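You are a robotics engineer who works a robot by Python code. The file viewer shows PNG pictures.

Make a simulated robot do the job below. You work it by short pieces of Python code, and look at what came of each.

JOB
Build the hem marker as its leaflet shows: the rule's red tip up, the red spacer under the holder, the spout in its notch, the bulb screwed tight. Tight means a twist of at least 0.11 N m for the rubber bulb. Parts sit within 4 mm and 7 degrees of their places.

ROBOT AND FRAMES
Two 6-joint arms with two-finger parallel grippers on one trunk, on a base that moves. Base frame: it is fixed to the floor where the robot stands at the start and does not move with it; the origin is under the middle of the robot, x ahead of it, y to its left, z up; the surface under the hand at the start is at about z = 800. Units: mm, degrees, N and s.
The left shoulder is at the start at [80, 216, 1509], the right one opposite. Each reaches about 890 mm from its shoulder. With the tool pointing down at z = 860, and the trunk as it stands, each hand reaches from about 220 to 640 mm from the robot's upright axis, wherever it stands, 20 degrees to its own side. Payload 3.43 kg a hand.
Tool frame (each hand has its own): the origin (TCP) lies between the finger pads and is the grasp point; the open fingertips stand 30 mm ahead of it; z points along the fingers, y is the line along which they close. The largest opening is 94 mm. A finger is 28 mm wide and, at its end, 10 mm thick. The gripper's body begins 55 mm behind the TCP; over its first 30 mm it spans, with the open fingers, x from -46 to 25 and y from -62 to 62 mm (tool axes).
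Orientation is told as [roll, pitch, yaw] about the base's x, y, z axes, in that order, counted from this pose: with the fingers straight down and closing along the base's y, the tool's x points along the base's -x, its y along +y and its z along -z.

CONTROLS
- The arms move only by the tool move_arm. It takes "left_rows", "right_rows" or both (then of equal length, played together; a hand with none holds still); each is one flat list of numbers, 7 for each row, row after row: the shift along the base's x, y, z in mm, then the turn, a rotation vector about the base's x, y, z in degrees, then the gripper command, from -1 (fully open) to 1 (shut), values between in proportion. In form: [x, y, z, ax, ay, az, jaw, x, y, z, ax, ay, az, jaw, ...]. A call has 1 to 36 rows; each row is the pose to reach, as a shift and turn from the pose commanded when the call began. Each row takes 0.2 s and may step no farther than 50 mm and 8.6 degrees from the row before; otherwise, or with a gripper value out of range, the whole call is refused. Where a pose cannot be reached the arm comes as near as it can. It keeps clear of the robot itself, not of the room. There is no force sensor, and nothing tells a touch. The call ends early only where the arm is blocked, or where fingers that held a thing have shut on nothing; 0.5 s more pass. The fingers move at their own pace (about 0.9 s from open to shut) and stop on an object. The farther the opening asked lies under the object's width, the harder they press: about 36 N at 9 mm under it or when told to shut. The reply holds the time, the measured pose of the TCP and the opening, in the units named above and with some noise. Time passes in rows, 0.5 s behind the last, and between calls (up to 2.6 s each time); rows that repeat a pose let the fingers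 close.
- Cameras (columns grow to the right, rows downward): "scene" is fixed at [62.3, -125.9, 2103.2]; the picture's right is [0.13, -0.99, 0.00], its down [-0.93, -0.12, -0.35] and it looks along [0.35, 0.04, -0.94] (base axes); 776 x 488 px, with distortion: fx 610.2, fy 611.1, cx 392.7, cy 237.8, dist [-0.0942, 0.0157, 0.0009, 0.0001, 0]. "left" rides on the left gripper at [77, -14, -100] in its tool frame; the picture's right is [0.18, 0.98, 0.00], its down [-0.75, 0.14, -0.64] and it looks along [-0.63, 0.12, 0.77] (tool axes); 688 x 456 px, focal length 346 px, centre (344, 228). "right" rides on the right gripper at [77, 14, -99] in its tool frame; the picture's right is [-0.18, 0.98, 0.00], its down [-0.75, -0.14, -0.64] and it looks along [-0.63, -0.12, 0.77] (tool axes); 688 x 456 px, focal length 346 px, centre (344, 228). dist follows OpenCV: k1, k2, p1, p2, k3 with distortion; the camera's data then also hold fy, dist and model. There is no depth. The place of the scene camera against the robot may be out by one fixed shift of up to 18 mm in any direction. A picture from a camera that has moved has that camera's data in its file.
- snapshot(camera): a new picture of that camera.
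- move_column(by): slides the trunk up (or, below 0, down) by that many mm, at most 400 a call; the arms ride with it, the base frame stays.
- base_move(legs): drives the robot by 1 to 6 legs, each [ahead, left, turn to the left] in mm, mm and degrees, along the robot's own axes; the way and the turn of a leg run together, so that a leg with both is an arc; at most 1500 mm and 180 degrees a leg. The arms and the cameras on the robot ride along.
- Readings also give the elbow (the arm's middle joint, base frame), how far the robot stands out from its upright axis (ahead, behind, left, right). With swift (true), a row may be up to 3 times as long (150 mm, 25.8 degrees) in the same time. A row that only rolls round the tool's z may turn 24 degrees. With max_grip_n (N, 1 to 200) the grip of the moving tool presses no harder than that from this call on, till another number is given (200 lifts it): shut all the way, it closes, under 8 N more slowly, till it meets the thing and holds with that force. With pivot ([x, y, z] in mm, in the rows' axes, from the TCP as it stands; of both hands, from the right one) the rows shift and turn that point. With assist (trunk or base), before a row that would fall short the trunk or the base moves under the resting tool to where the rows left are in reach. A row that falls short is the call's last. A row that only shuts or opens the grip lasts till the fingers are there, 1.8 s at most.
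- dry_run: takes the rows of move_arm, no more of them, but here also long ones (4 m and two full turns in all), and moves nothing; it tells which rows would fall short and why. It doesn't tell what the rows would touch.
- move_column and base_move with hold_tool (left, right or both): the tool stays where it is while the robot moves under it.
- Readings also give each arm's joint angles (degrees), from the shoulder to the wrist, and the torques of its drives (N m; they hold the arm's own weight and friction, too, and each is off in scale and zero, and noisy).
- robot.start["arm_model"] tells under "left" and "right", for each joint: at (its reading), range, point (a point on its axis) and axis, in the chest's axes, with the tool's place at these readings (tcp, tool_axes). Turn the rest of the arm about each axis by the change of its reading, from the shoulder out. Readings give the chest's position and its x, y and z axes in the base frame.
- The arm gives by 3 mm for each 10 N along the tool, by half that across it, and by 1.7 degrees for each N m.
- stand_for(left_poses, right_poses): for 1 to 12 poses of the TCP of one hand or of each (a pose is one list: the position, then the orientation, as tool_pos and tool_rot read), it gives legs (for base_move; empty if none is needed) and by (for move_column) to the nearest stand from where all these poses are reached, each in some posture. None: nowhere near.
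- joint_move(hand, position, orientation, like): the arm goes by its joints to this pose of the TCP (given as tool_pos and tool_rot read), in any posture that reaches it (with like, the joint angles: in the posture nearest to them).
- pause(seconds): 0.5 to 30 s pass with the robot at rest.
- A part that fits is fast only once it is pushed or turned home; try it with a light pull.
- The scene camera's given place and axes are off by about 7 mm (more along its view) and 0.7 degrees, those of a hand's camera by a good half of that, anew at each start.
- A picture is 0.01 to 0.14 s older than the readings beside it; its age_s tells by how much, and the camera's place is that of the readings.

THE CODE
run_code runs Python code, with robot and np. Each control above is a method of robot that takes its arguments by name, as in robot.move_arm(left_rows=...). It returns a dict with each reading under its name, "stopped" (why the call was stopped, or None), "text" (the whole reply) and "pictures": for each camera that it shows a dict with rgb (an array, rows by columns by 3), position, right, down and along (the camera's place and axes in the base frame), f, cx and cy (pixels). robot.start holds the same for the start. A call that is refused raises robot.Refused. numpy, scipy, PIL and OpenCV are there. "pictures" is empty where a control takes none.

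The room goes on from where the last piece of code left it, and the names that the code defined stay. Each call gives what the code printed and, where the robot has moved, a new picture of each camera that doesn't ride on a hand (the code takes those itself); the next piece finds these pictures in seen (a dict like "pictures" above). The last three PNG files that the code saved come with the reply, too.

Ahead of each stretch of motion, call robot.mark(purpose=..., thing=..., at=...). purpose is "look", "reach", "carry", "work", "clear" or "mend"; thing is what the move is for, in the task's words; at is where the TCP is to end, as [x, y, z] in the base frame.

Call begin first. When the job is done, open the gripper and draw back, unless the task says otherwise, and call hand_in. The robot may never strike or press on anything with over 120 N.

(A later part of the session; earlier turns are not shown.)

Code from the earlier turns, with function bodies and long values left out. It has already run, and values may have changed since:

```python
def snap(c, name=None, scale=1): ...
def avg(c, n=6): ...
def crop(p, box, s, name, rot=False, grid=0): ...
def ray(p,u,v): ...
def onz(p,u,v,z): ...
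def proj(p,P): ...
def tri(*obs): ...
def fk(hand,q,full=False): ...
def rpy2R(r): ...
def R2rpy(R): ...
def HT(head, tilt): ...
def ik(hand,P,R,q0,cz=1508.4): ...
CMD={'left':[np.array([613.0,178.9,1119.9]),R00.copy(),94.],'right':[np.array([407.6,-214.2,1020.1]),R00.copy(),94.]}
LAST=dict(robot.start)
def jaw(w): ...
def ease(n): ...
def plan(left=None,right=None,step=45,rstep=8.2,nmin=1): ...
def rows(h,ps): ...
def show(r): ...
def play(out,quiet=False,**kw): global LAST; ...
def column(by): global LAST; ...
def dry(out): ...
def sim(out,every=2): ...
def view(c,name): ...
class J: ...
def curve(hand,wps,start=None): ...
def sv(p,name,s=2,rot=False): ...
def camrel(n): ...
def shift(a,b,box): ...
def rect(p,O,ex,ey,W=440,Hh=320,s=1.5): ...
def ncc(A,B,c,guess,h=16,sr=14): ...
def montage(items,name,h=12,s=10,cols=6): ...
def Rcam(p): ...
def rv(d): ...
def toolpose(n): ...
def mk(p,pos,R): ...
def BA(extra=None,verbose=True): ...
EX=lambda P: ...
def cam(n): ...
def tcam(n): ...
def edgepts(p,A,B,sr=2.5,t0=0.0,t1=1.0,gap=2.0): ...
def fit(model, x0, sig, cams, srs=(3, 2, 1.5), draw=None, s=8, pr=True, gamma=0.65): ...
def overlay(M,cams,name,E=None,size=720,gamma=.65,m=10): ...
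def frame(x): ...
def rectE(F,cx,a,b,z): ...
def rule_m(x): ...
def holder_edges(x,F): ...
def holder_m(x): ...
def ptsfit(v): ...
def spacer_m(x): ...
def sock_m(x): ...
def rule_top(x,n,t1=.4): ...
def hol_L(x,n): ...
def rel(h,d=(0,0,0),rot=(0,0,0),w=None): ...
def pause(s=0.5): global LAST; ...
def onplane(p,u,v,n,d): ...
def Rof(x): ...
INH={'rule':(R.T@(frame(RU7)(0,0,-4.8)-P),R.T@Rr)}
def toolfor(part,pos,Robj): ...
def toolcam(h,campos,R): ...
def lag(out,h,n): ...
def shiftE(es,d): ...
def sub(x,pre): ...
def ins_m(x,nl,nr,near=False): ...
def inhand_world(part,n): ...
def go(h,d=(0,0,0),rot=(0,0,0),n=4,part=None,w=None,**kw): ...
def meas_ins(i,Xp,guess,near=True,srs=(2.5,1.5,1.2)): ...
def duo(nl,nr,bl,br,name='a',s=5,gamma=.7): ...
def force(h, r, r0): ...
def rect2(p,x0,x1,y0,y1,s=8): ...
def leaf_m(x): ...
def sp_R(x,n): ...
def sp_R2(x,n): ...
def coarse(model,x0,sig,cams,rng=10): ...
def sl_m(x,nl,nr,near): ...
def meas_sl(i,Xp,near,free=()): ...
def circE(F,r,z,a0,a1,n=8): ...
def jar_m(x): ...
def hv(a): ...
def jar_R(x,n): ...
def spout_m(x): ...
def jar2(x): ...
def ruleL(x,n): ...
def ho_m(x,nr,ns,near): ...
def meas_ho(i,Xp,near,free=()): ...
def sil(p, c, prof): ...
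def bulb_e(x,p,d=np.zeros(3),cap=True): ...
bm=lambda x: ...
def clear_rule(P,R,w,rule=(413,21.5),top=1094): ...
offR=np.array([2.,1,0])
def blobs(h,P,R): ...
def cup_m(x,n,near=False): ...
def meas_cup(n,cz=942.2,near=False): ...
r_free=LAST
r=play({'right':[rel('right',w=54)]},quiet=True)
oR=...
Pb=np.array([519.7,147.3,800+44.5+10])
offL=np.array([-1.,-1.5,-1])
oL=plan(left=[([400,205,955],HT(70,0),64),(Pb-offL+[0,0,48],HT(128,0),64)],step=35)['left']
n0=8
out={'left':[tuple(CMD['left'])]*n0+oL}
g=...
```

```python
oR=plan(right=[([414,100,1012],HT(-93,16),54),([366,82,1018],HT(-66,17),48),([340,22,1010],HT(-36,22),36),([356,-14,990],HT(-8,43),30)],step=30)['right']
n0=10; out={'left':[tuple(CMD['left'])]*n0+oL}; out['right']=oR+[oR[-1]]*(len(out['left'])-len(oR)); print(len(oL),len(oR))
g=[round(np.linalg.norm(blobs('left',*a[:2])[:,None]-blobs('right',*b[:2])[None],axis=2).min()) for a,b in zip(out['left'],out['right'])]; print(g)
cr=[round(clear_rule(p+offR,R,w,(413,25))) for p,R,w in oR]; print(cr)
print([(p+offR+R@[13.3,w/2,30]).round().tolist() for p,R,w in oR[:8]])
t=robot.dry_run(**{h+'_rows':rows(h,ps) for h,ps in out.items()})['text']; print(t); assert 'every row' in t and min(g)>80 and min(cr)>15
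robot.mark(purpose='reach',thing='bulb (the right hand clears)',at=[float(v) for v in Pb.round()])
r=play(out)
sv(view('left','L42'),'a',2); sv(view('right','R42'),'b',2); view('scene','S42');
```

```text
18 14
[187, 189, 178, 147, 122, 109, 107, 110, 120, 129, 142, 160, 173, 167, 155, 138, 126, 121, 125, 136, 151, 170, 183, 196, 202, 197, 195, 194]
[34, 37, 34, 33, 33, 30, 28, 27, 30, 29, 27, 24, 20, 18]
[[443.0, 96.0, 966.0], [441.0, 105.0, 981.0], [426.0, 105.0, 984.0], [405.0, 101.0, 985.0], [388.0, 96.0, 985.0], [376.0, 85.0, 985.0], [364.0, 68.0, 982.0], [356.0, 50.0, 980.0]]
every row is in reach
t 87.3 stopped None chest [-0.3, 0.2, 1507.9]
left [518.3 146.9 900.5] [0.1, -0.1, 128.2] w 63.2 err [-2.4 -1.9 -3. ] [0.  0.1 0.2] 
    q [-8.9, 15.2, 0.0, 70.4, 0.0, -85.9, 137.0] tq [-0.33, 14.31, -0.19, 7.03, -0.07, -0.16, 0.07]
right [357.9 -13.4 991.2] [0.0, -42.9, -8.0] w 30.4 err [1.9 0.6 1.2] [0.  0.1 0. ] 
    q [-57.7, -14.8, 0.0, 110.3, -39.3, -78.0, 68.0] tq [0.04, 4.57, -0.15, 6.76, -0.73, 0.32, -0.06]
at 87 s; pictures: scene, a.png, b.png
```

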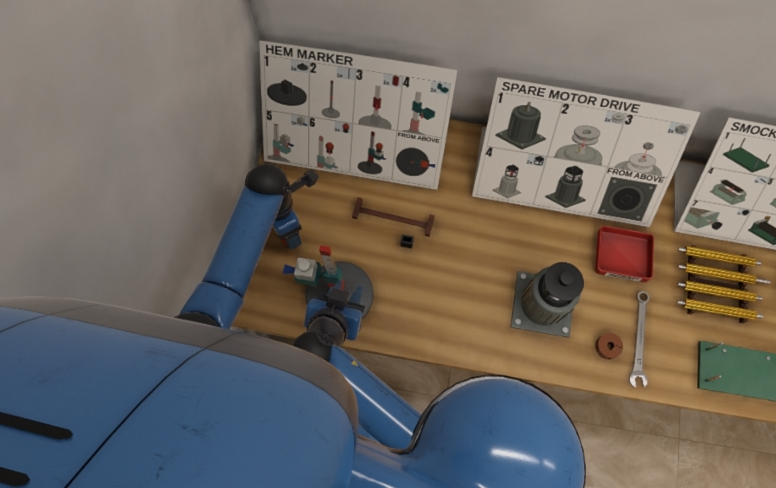

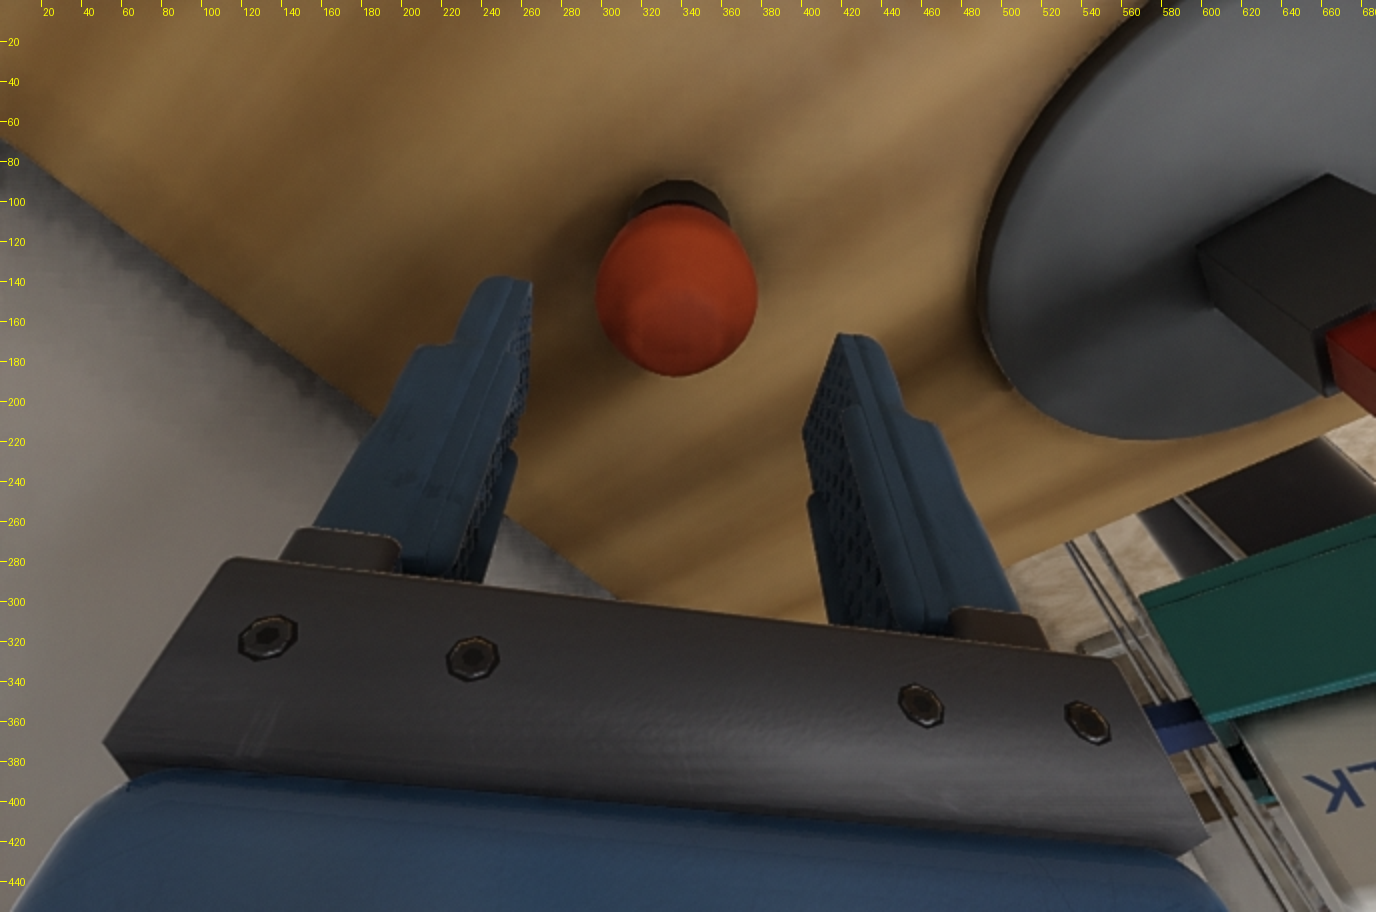

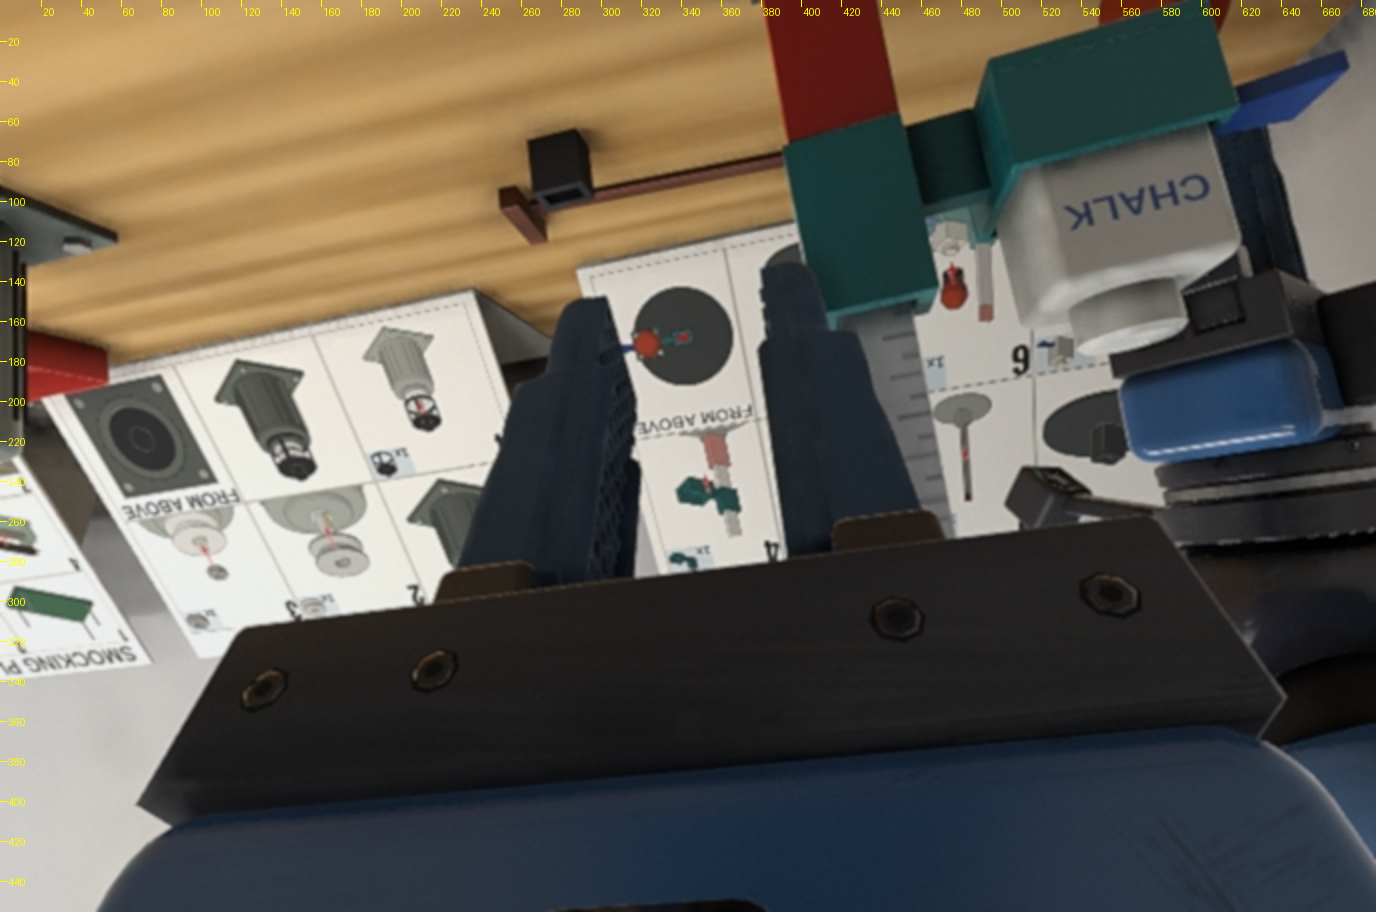

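```python
def bulb_top(x,p):
    c=np.array([x['x'],x['y'],x['z']]); F=lambda *q:c+q; v=p['position']-c; a=np.degrees(np.arctan2(v[1],v[0]))
    return circE(F,20.4,44.3,a+80,a+130,3)+circE(F,20.4,44.3,a+230,a+280,3)+circE(F,18.8,28.3,a-65,a+65,6)+circE(F,12.1,59.3,a+160,a+200,1)
cs={'L42':cam('L42')}; m=lambda x:{'L42':bulb_top(x,cs['L42'])}; sg=dict(x=3,y=3,z=.5)
B42=fit(m,coarse(m,dict(x=519.7,y=147.3,z=800.3),sg,cs),sg,cs,draw='a')
def neck_e(x,p,top=True):
    c=np.array([x['x'],x['y'],x['z']]); F=lambda *q:c+q; v=p['position']-c; a=np.degrees(np.arctan2(v[1],v[0]))
    return sil(p,c,[(x['r'],-x['h']),(x['r'],0)])+circE(F,x['r'],-x['h'],a-60,a+60,4)+(circE(F,x['r']-.4,0,a+120,a+240,4) if top else [])
cs={n:cam(n) for n in ('R42','S42')}; m=lambda x:{'R42':neck_e(x,cs['R42']),'S42':circE(lambda *q:np.array([x['x']-1.2,x['y'],x['z']])+q,x['r']-.4,0,90,250,2)+[(*e,.1,.9) for e in rectE(frame(dict(x=x['x']-1.2,y=x['y'],z=x['z']-x['h'],yaw=-3.4)),0,34,34,0)[1:3]]}; sg=dict(x=1.5,y=3,z=2)
N42=fit(m,coarse(m,dict(x=415.5,y=77,z=979.5,r=10.5,h=9.5),sg,cs,rng=6),dict(sg,r=.5,h=1),cs,srs=(2,1.5,1.2),draw='b')
Pb=np.array([B42['x'],B42['y'],800.3+44.3+10]); offL=toolpose('L42')[0]-CMD['left'][0]; print(offL); offL=(offL+[-1.3,-1.8,-1.5])/2
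out=plan(left=[(Pb-offL,HT(128,0),54)],nmin=6); out['left']+=[(Pb-offL,HT(128,0),0)]
r=play(out,max_grip_n=14)
sv(view('left','L43'),'c',2)
```

```text
x=518.88±0.12 y=147.38±0.11 z=798.50±0.34 | rms 1.1
x=414.40±0.38 y=78.60±0.15 z=979.96±0.10 r=11.22±0.07 h=8.10±0.11 | rms 1.81
[-2.1 -2.2 -2.8]
t 90.2 stopped None chest [-0.2, 0.1, 1507.9]
left [518.1 147.8 855. ] [0.0, 0.0, 128.1] w 39.9 err [-2.5 -1.6 -1.7] [0.  0.  0.1] 
    q [-8.8, 17.5, 0.0, 58.5, 0.0, -76.0, 136.9] tq [-0.39, 13.83, -0.41, 6.31, 0.02, -0.17, 0.08]
right [358.  -13.4 991.1] [0.0, -42.9, -8.0] w 30.4 err [2.  0.6 1.1] [0.  0.1 0. ] 
    q [-57.7, -14.8, 0.0, 110.3, -39.3, -78.0, 68.0] tq [-0.11, 4.52, -0.12, 6.83, -0.71, 0.29, -0.04]
at 90 s; pictures: scene, a.png, b.png, c.png
```

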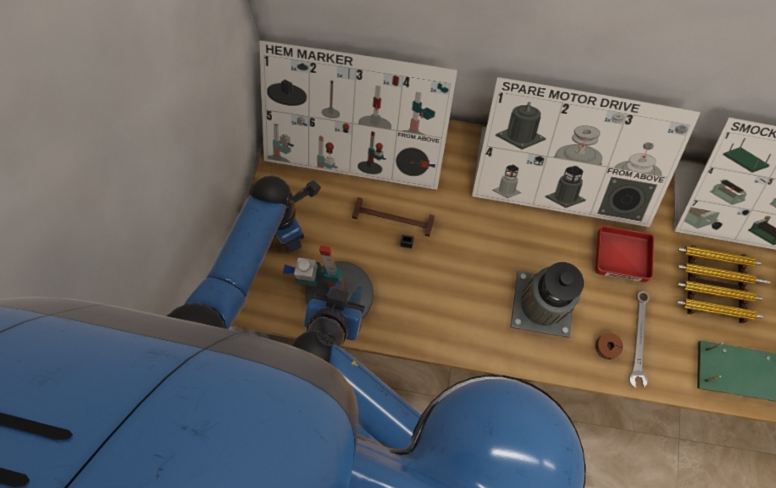

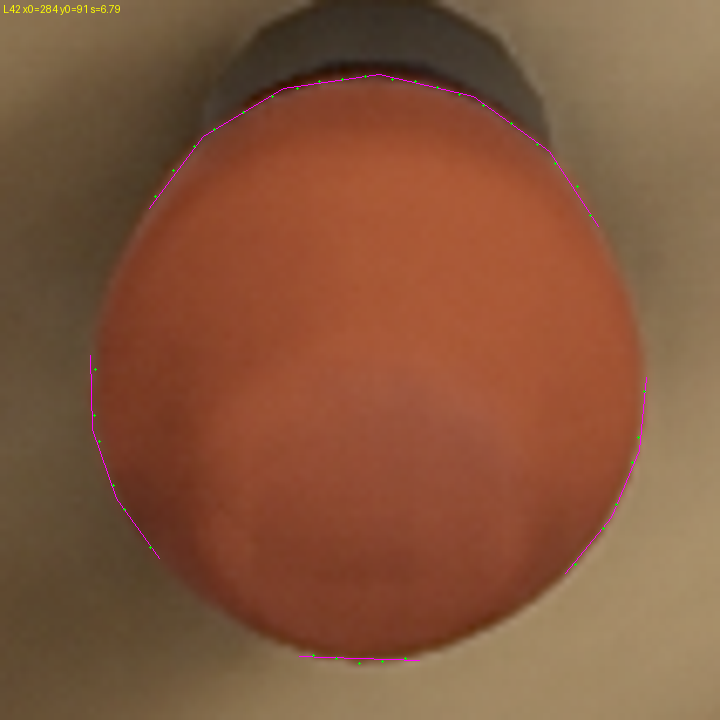

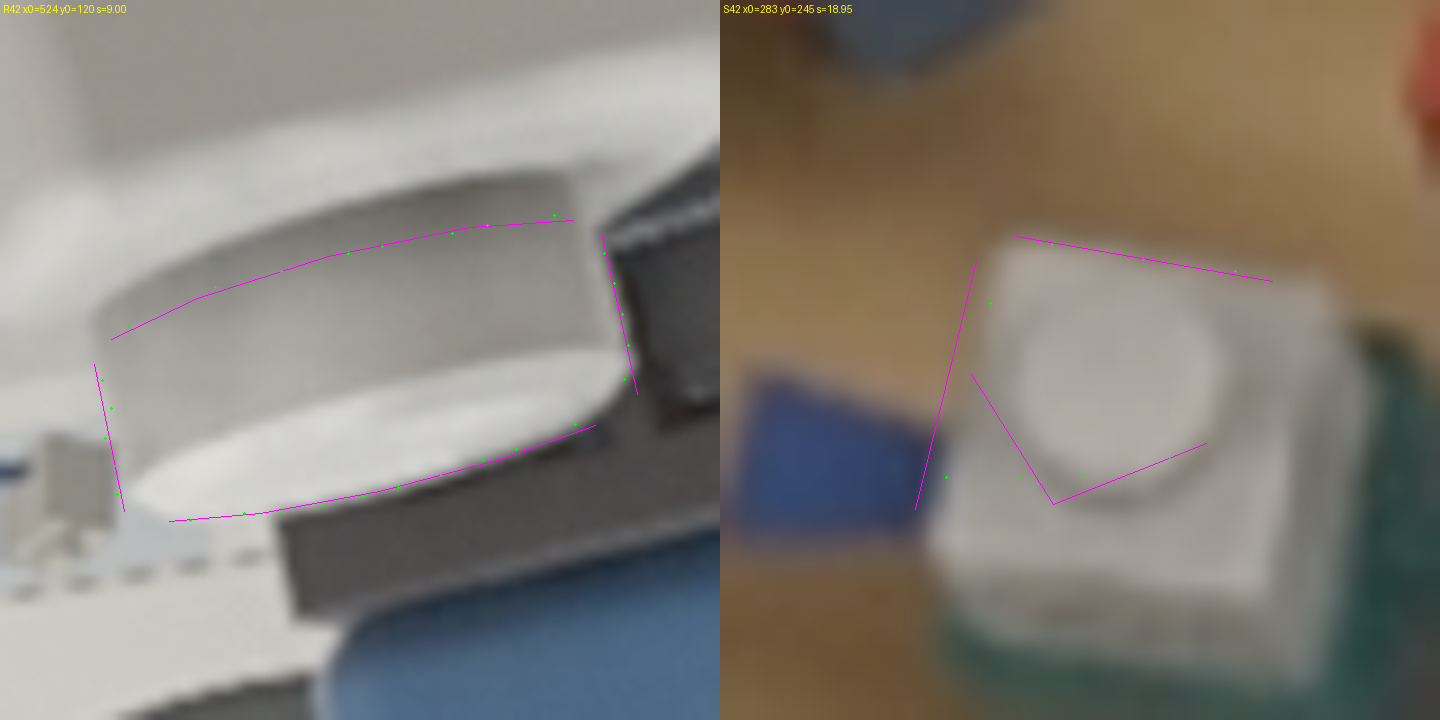

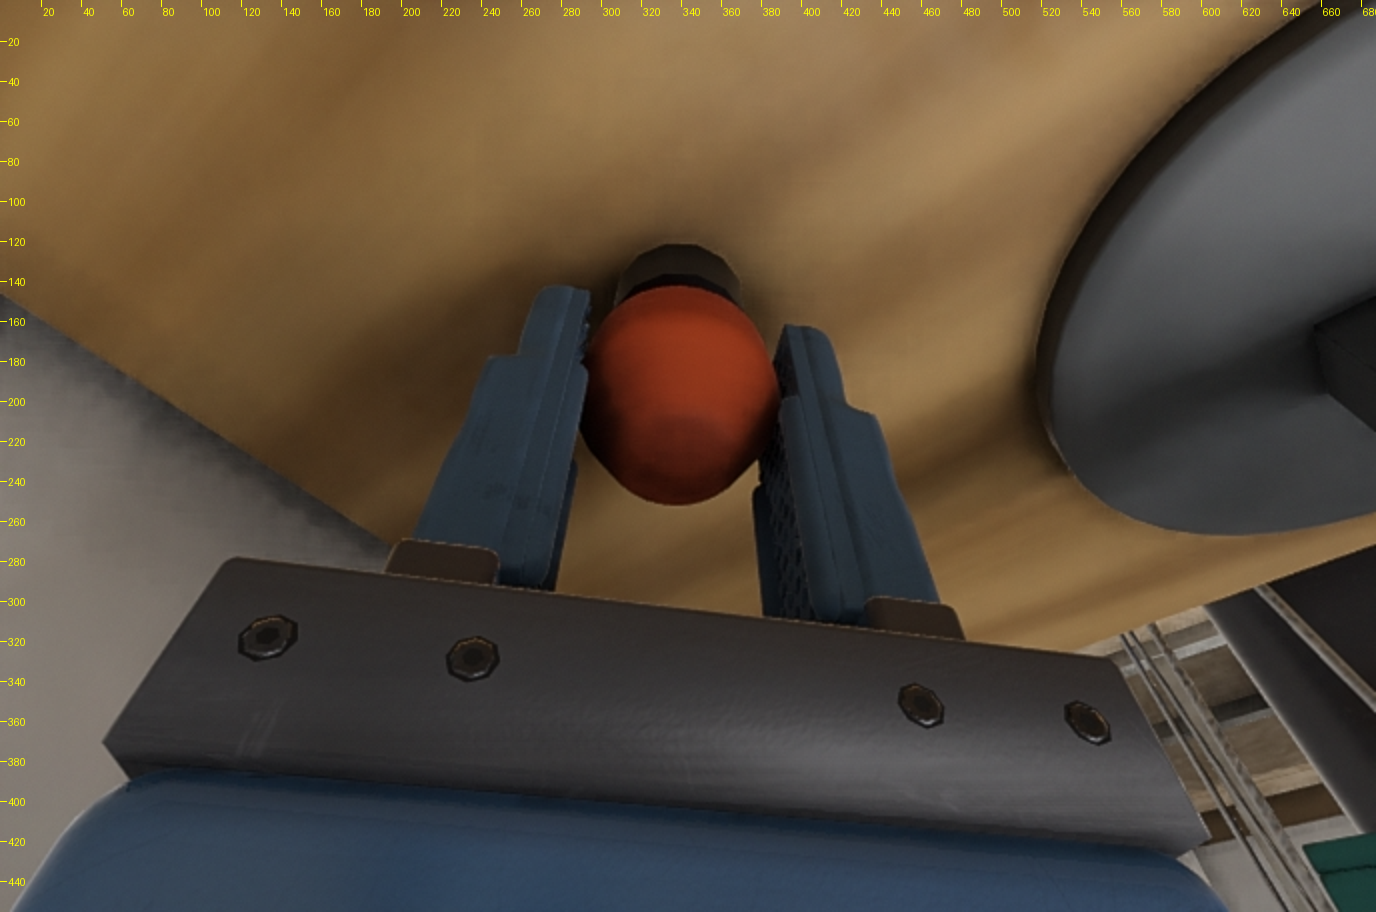

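```python
cs={'L43':cam('L43')}; m=lambda x:{'L43':bulb_top(x,cs['L43'])[6:]}; sg=dict(x=3,y=3,z=.1)
B43=fit(m,coarse(m,dict(x=518.9,y=147.4,z=800.0),sg,cs),dict(x=3,y=3),cs)
P,R=toolpose('L43'); INH['bulb']=(R.T@(np.array([B43[k] for k in 'xyz'])-P),R.T); print(INH['bulb'][0])
offL=np.array([-1.5,-1.6,-1.3]); Pn=np.array([415,78,1040.5])
out=plan(left=[([512,146,960],HT(127,0),0),([468,122,1036],HT(125,0),0),(Pn-offL,HT(124,0),0)],step=28); sim(out,3)
cr=[round(clear_rule(p+offL,R,40,(413,26))) for p,R,w in out['left']]; print(cr); print([(p+offL-[0,0,55]).round().tolist() for p,R,w in out['left']])
t=robot.dry_run(left_rows=rows('left',out['left']))['text']; print(t); assert 'every row' in t and min(cr)>=4
robot.mark(purpose='carry',thing='bulb',at=[415,78,1035])
r=play(out)
sv(view('left','L44'),'a',2); sv(view('right','R44'),'b',2); view('scene','S44'); print(inhand_world('bulb','L44'))
```

```text
x=519.07±0.05 y=147.03±0.05 | rms 1.42
[ 0.9 -0.1 55. ]
left 0 [520.5 149.4 865.4] [ -8.5  17.1   0.   60.9   0.  -78.  136.4] 0.0
left 3 [515.9 147.6 931.8] [ -8.8  13.7   0.   77.9   0.  -91.6 136.1] 0.0
left 6 [498.8 139.5 999.6] [ -10.3   11.5    0.    93.1    0.  -104.6  136.4] 0.0
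left 9 [ 457.3  114.4 1038.3] [ -15.     7.3    0.   105.6    0.  -113.   139.7] 0.0
left 12 [ 416.5   79.6 1041.8] [ -22.     3.3    0.   111.2    0.  -114.6  146. ] 0.0
[98, 98, 96, 94, 90, 85, 75, 61, 46, 30, 15, 8, 6]
[[519.0, 148.0, 809.0], [518.0, 148.0, 830.0], [517.0, 147.0, 853.0], [514.0, 146.0, 875.0], [512.0, 145.0, 897.0], [507.0, 143.0, 919.0], [497.0, 138.0, 943.0], [485.0, 131.0, 965.0], [470.0, 123.0, 978.0], [456.0, 113.0, 982.0], [438.0, 99.0, 984.0], [422.0, 84.0, 985.0], [415.0, 78.0, 986.0]]
every row is in reach
t 93.3 stopped None chest [-0.1, 0.3, 1507.9]
left [ 413.6   78.9 1040.5] [0.2, 0.0, 124.4] w 39.9 err [-2.9 -0.7 -1.3] [-0.1  0.2  0.4] 
    q [-22.3, 3.2, 0.0, 111.4, 0.2, -114.7, 146.7] tq [-0.7, 10.26, -0.48, 6.96, -0.05, -0.19, 0.2]
right [358.  -13.3 991.2] [0.0, -42.9, -8.0] w 30.4 err [2.  0.7 1.2] [0.  0.1 0. ] 
    q [-57.7, -14.8, 0.0, 110.3, -39.3, -78.1, 68.0] tq [0.0, 4.36, -0.27, 6.96, -0.7, 0.31, -0.07]
{'x': np.float64(413.89115656082515), 'y': np.float64(77.31152254801921), 'z': np.float64(985.6293376291098), 'rx': np.float64(-0.1823751901120538), 'ry': np.float64(0.24297556640250093), 'yaw': np.float64(-3.7392280588216447)}
at 93 s; pictures: scene, a.png, b.png
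```

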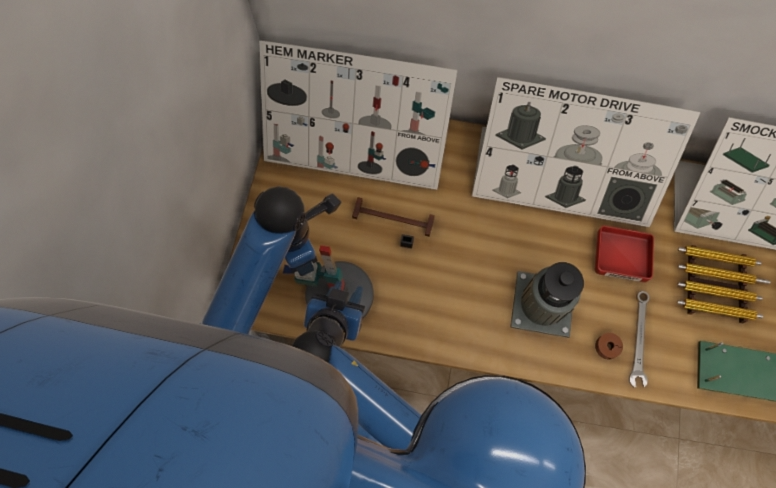

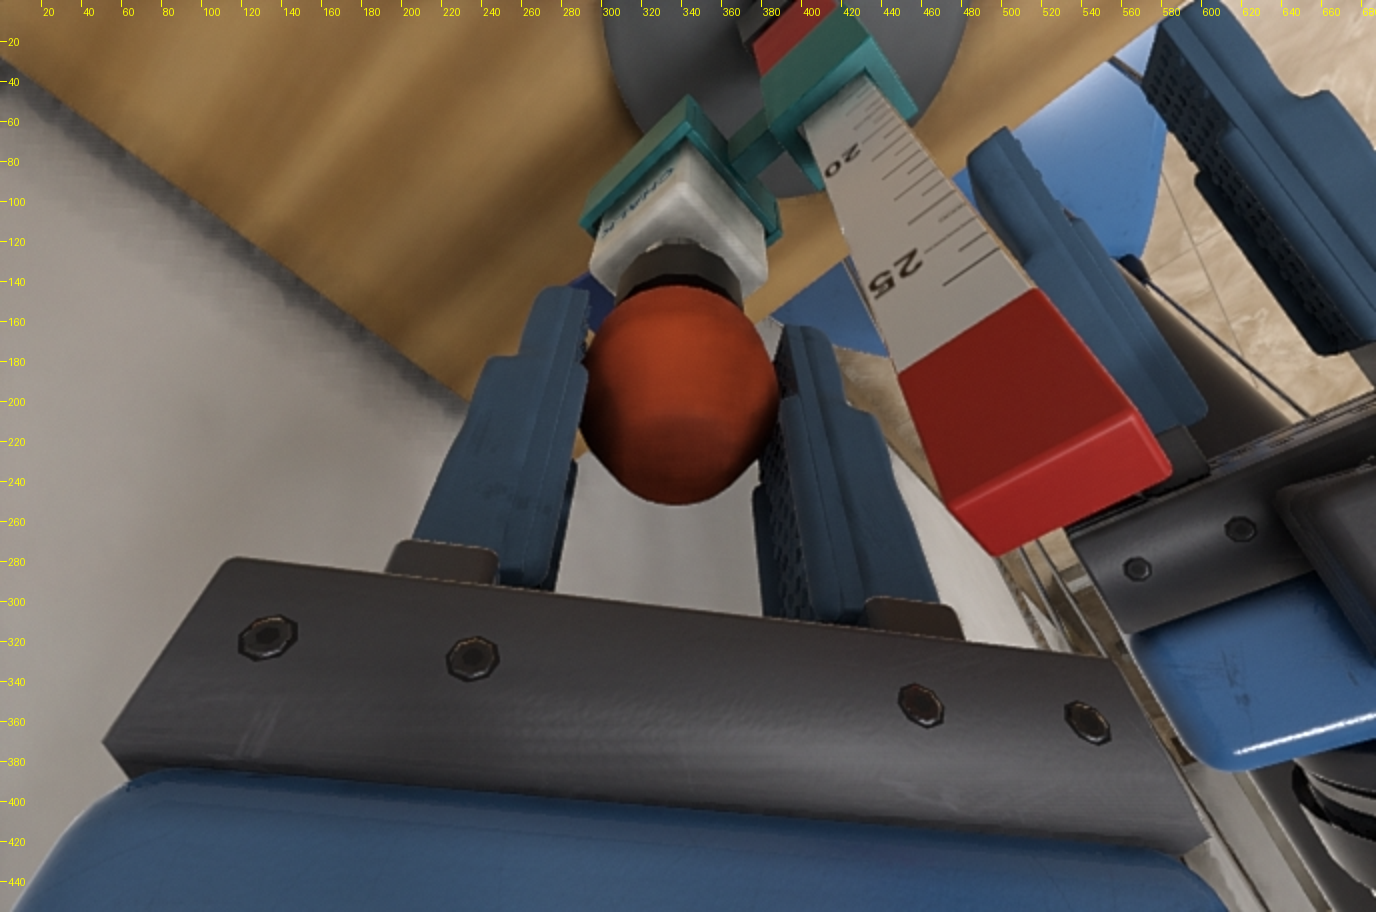

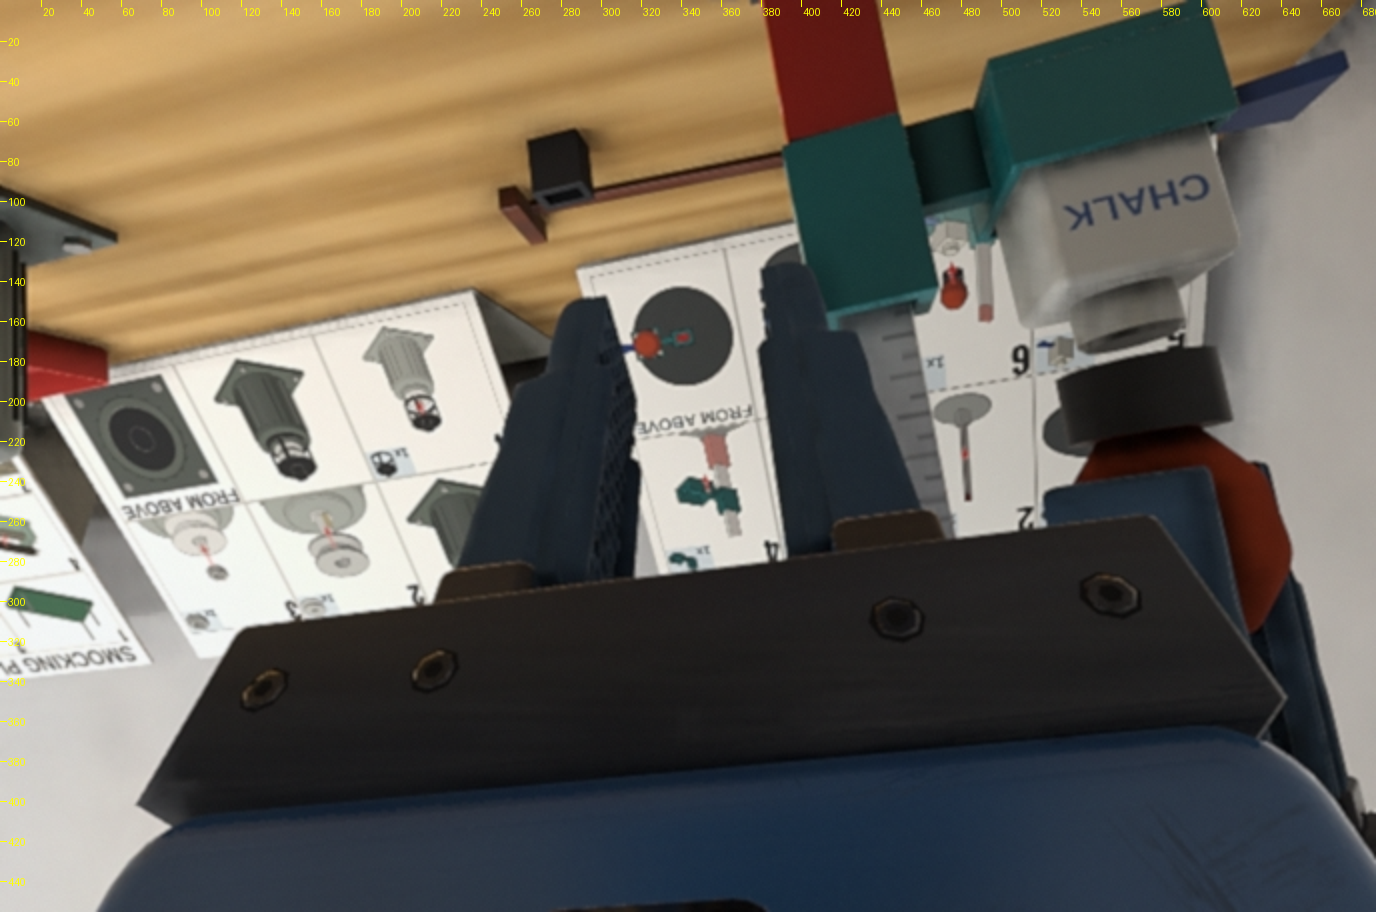

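```python
def cap_m(x,nl,nr,cs,near=False):
    c=np.array([x['x'],x['y'],x['z']]); b=c+[x['bx'],x['by'],x['bz']]; d=np.array([x['dx'],x['dy'],x['dz']]); pl,pr=cs[nl+':n'],cs[nr+':n']
    az=lambda p:np.degrees(np.arctan2(*(p['position']-c)[[1,0]])); aR,aL=az(pr),az(pl); T=lambda o:(lambda *q:o+q)
    Fj=frame(dict(x=c[0]+d[0],y=c[1]+d[1],z=c[2]+d[2]-x['h'],yaw=-3.4)); k=x['k']
    return {nr+':n':[(*e,0,.8) for e in sil(pr,c,[(x['r'],-x['h']),(x['r'],0)])]+circE(T(c),x['r'],-x['h'],aR-60,aR+60,4),
            nr+':b':sil(pr,b,[(x['rc'],0),(x['rc'],14)])+circE(T(b),x['rc'],0,aR-70,aR+70,5),
            nl+':n':[(Fj(s*k,s*k,-3),Fj(s*k,s*k,-20)) for s in (1,-1)]+([] if near else circE(T(c+d),x['r'],-x['h'],aL-35,aL+35,2)),
            nl+':b':circE(T(b+d),x['rc'],0,aL-80,aL+80,6)+sil(pl,b+d,[(x['rc'],0),(x['rc'],10)])}
def meas_cap(i,Xp,near=False,free=()):
    nl,nr=f'L{i}',f'R{i}'; view('left',nl); view('right',nr); w=inhand_world('bulb',nl)
    cs={n+t:cam(n) for n in (nl,nr) for t in (':n',':b')}; m=lambda x:cap_m(x,nl,nr,cs,near)
    x0=dict(Xp,bx=w['x']-Xp['x']-Xp['dx'],by=w['y']-Xp['y']-Xp['dy'],bz=w['z']-Xp['z']-Xp['dz']); sg=dict(x=2,y=2,z=2,bx=3,by=3,bz=3,dx=1,dy=1,dz=1)
    return fit(m,coarse(m,x0,sg,cs,rng=7),{**sg,**{k:.4 for k in free}},cs,srs=(2,1.5,1.2),draw='a')
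N44=meas_cap(44,dict(x=414.5,y=77.5,z=979.5,r=10.8,h=10,rc=15.3,k=16.8,dx=0,dy=0,dz=0),free=('r','h','rc','k'))
```

```text
x=414.28±0.89 y=78.60±0.31 z=979.23±0.45 r=10.69±0.08 h=9.97±0.39 rc=15.40±0.08 k=17.19±0.12 dx=-0.25±1.08 dy=-1.08±0.27 dz=0.39±0.83 bx=0.25±0.13 by=-0.38±0.08 bz=6.59±0.41 | rms 1.18
at 93 s; pictures: a.png
```

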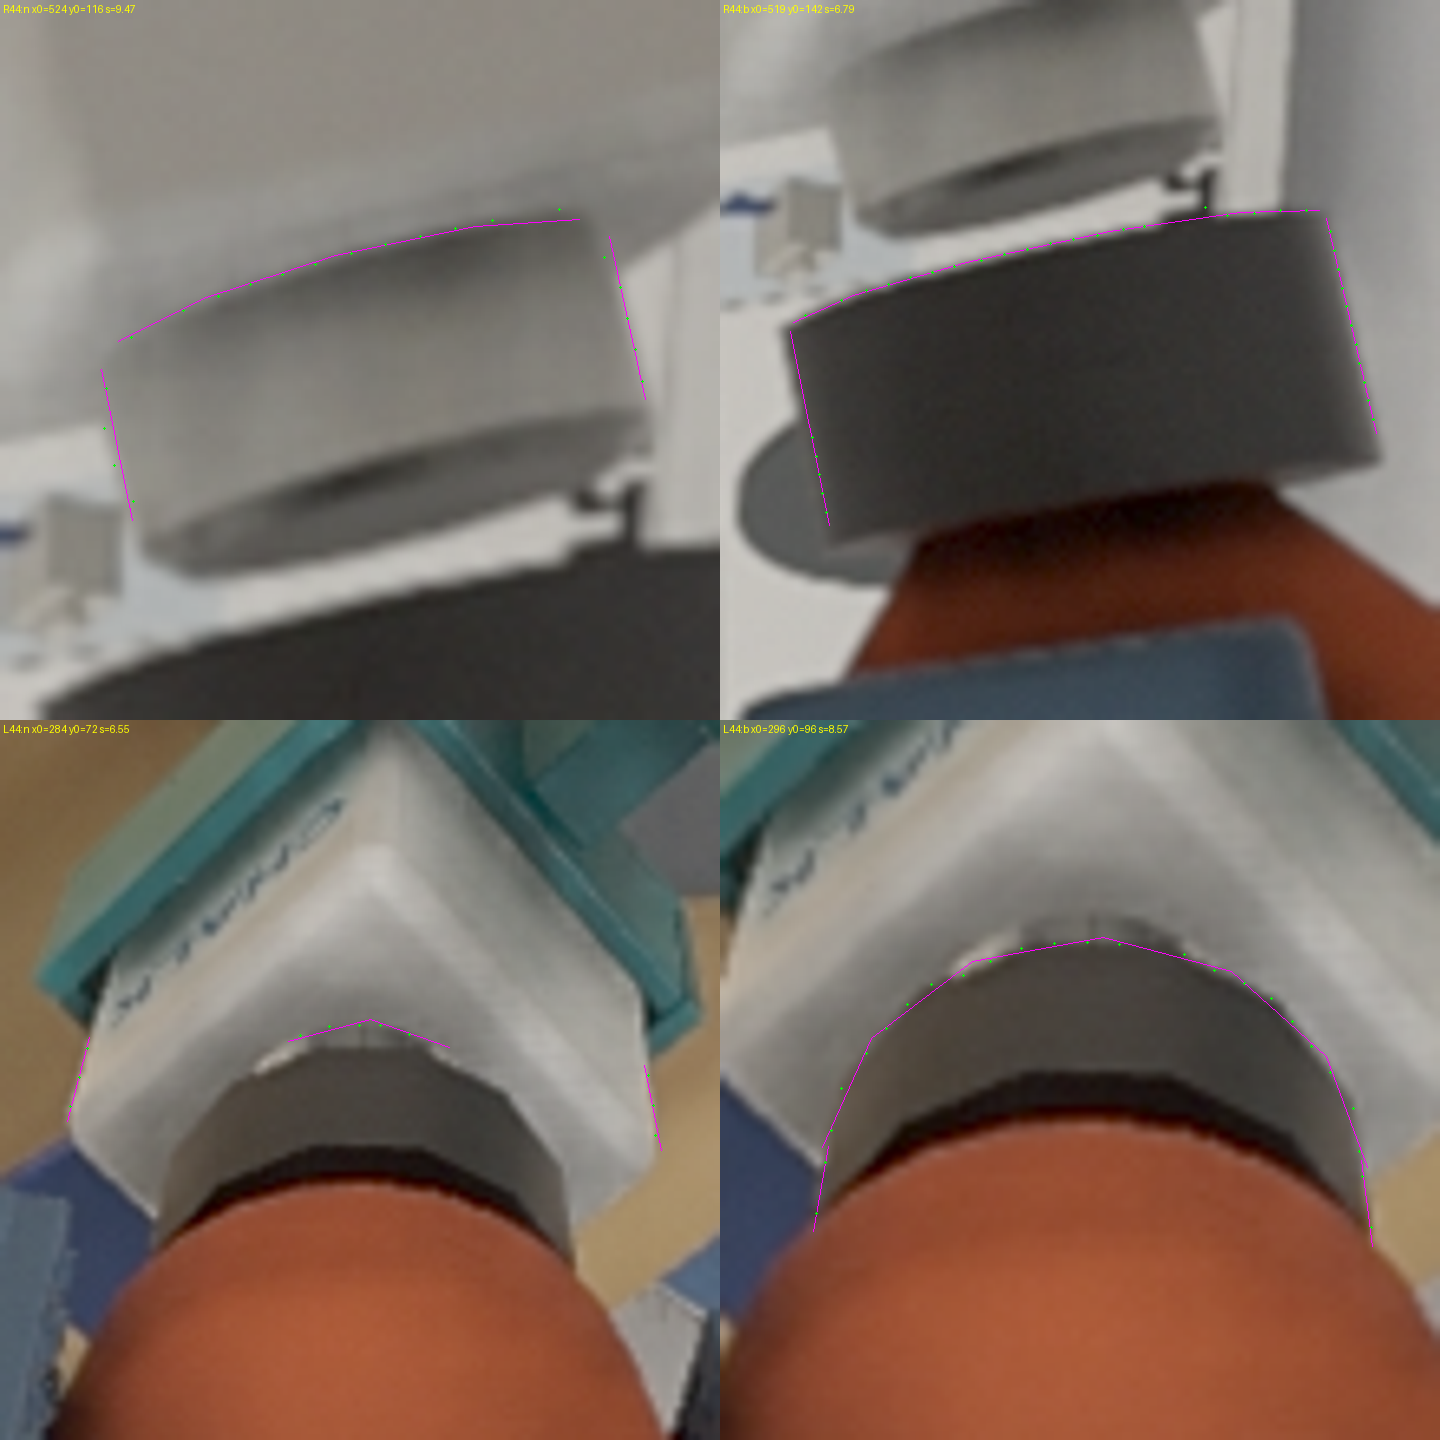

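```python
r_free=LAST
r=column(-9); print(force('left',r,r_free))
N45=meas_cap(45,N44,True)
duo('L45','R45',(270,30,420,200),(470,60,640,230),'c',4.5,.55)
```

```text
t 94.0 stopped None chest [1.3, 0.5, 1499.0]
left [ 414.1   78.2 1032.2] [0.2, 0.0, 124.4] w 39.9 err [-2.4 -1.4 -0.6] [-0.1  0.2  0.4] 
    q [-22.1, 3.1, 0.0, 111.3, 0.2, -114.6, 146.5] tq [-0.05, 10.22, -0.34, 6.46, -0.12, -0.03, 0.14]
right [358.4 -13.4 982. ] [0.0, -42.9, -8.0] w 30.4 err [2.4 0.6 1. ] [0.  0.1 0. ] 
    q [-57.7, -14.8, 0.0, 110.3, -39.3, -78.0, 68.1] tq [0.15, 5.06, -0.23, 6.65, -0.7, 0.38, -0.03]
[-0.9 -0.2  1.6]
x=412.62±0.66 y=77.13±0.23 z=979.48±0.15 dx=1.77±0.66 dy=-0.81±0.29 dz=0.13±0.57 bx=0.63±0.12 by=0.62±0.09 bz=-2.27±0.08 | rms 1.1
at 94 s; pictures: scene, a.png, c.png
```

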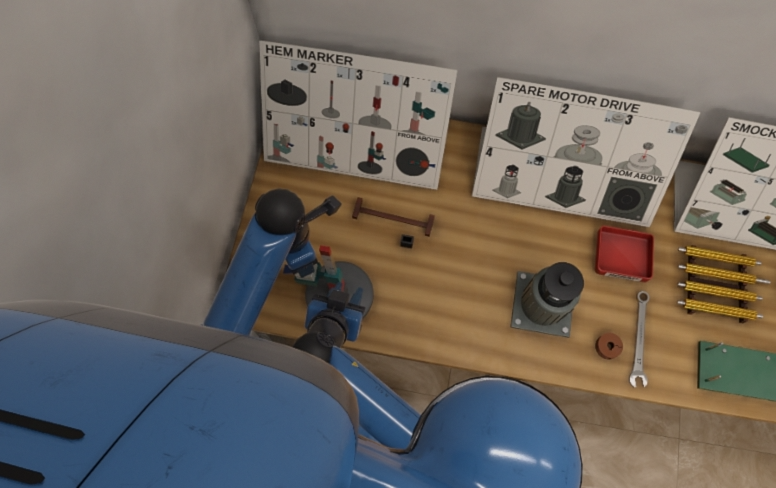

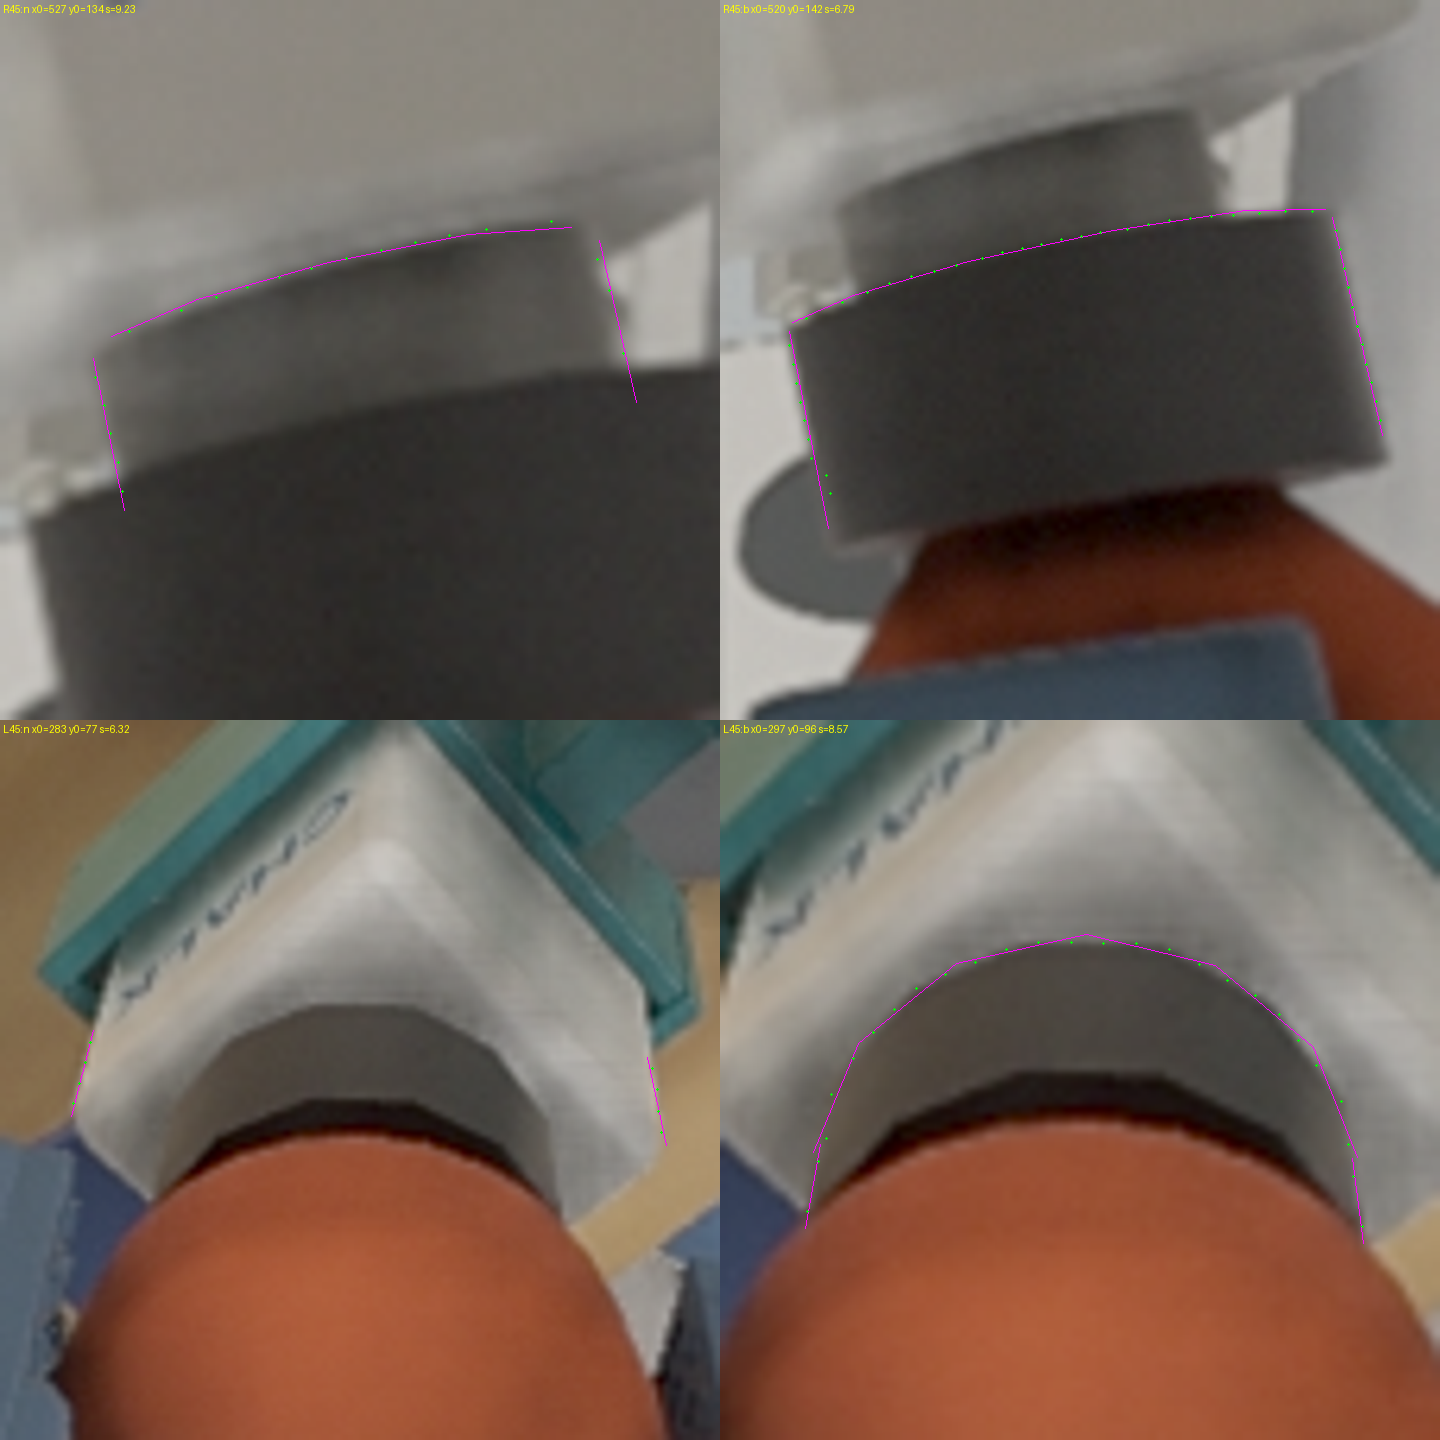

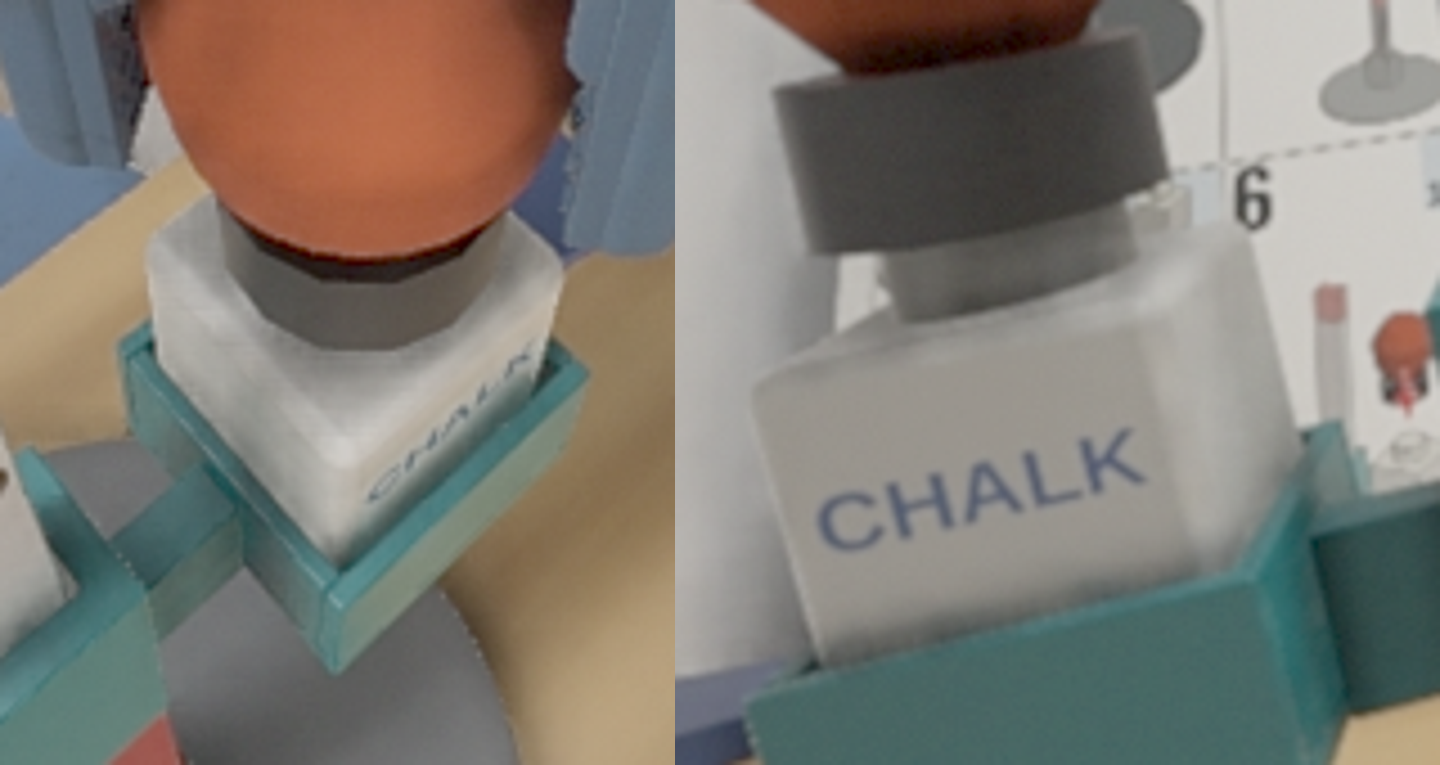

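```python
robot.mark(purpose='work',thing='bulb onto the jar',at=[414,78,1029])
r=go('left',(-0.1,-0.2,-2.5),n=3); print(force('left',r,r_free))
N46=meas_cap(46,N45,True)
duo('L46','R46',(270,30,420,200),(470,60,640,230),'a',4.5,.55)
```

```text
t 94.9 stopped None chest [-0.9, 0.4, 1499.5]
left [ 413.9   78.7 1030.6] [0.2, -0.1, 124.4] w 39.9 err [-2.5 -0.7  0.3] [-0.   0.2  0.4] 
    q [-22.3, 3.2, 0.0, 110.9, 0.1, -114.3, 146.6] tq [-1.07, 9.51, -0.27, 5.52, 0.03, -0.01, 0.2]
right [357.9 -13.2 982.1] [0.0, -42.9, -8.0] w 30.4 err [1.9 0.8 1.1] [0.  0.1 0. ] 
    q [-57.7, -14.8, 0.0, 110.2, -39.3, -77.9, 68.2] tq [-0.21, 4.54, -0.34, 6.48, -0.69, 0.32, -0.05]
[-0.7  0.8  4.3]
x=412.68±0.41 y=75.96±0.15 z=980.04±0.10 dx=1.73±0.43 dy=0.68±0.20 dz=-0.22±0.52 bx=0.21±0.11 by=0.00±0.07 bz=-4.20±0.07 | rms 1.06
at 95 s; pictures: scene, a.png
```

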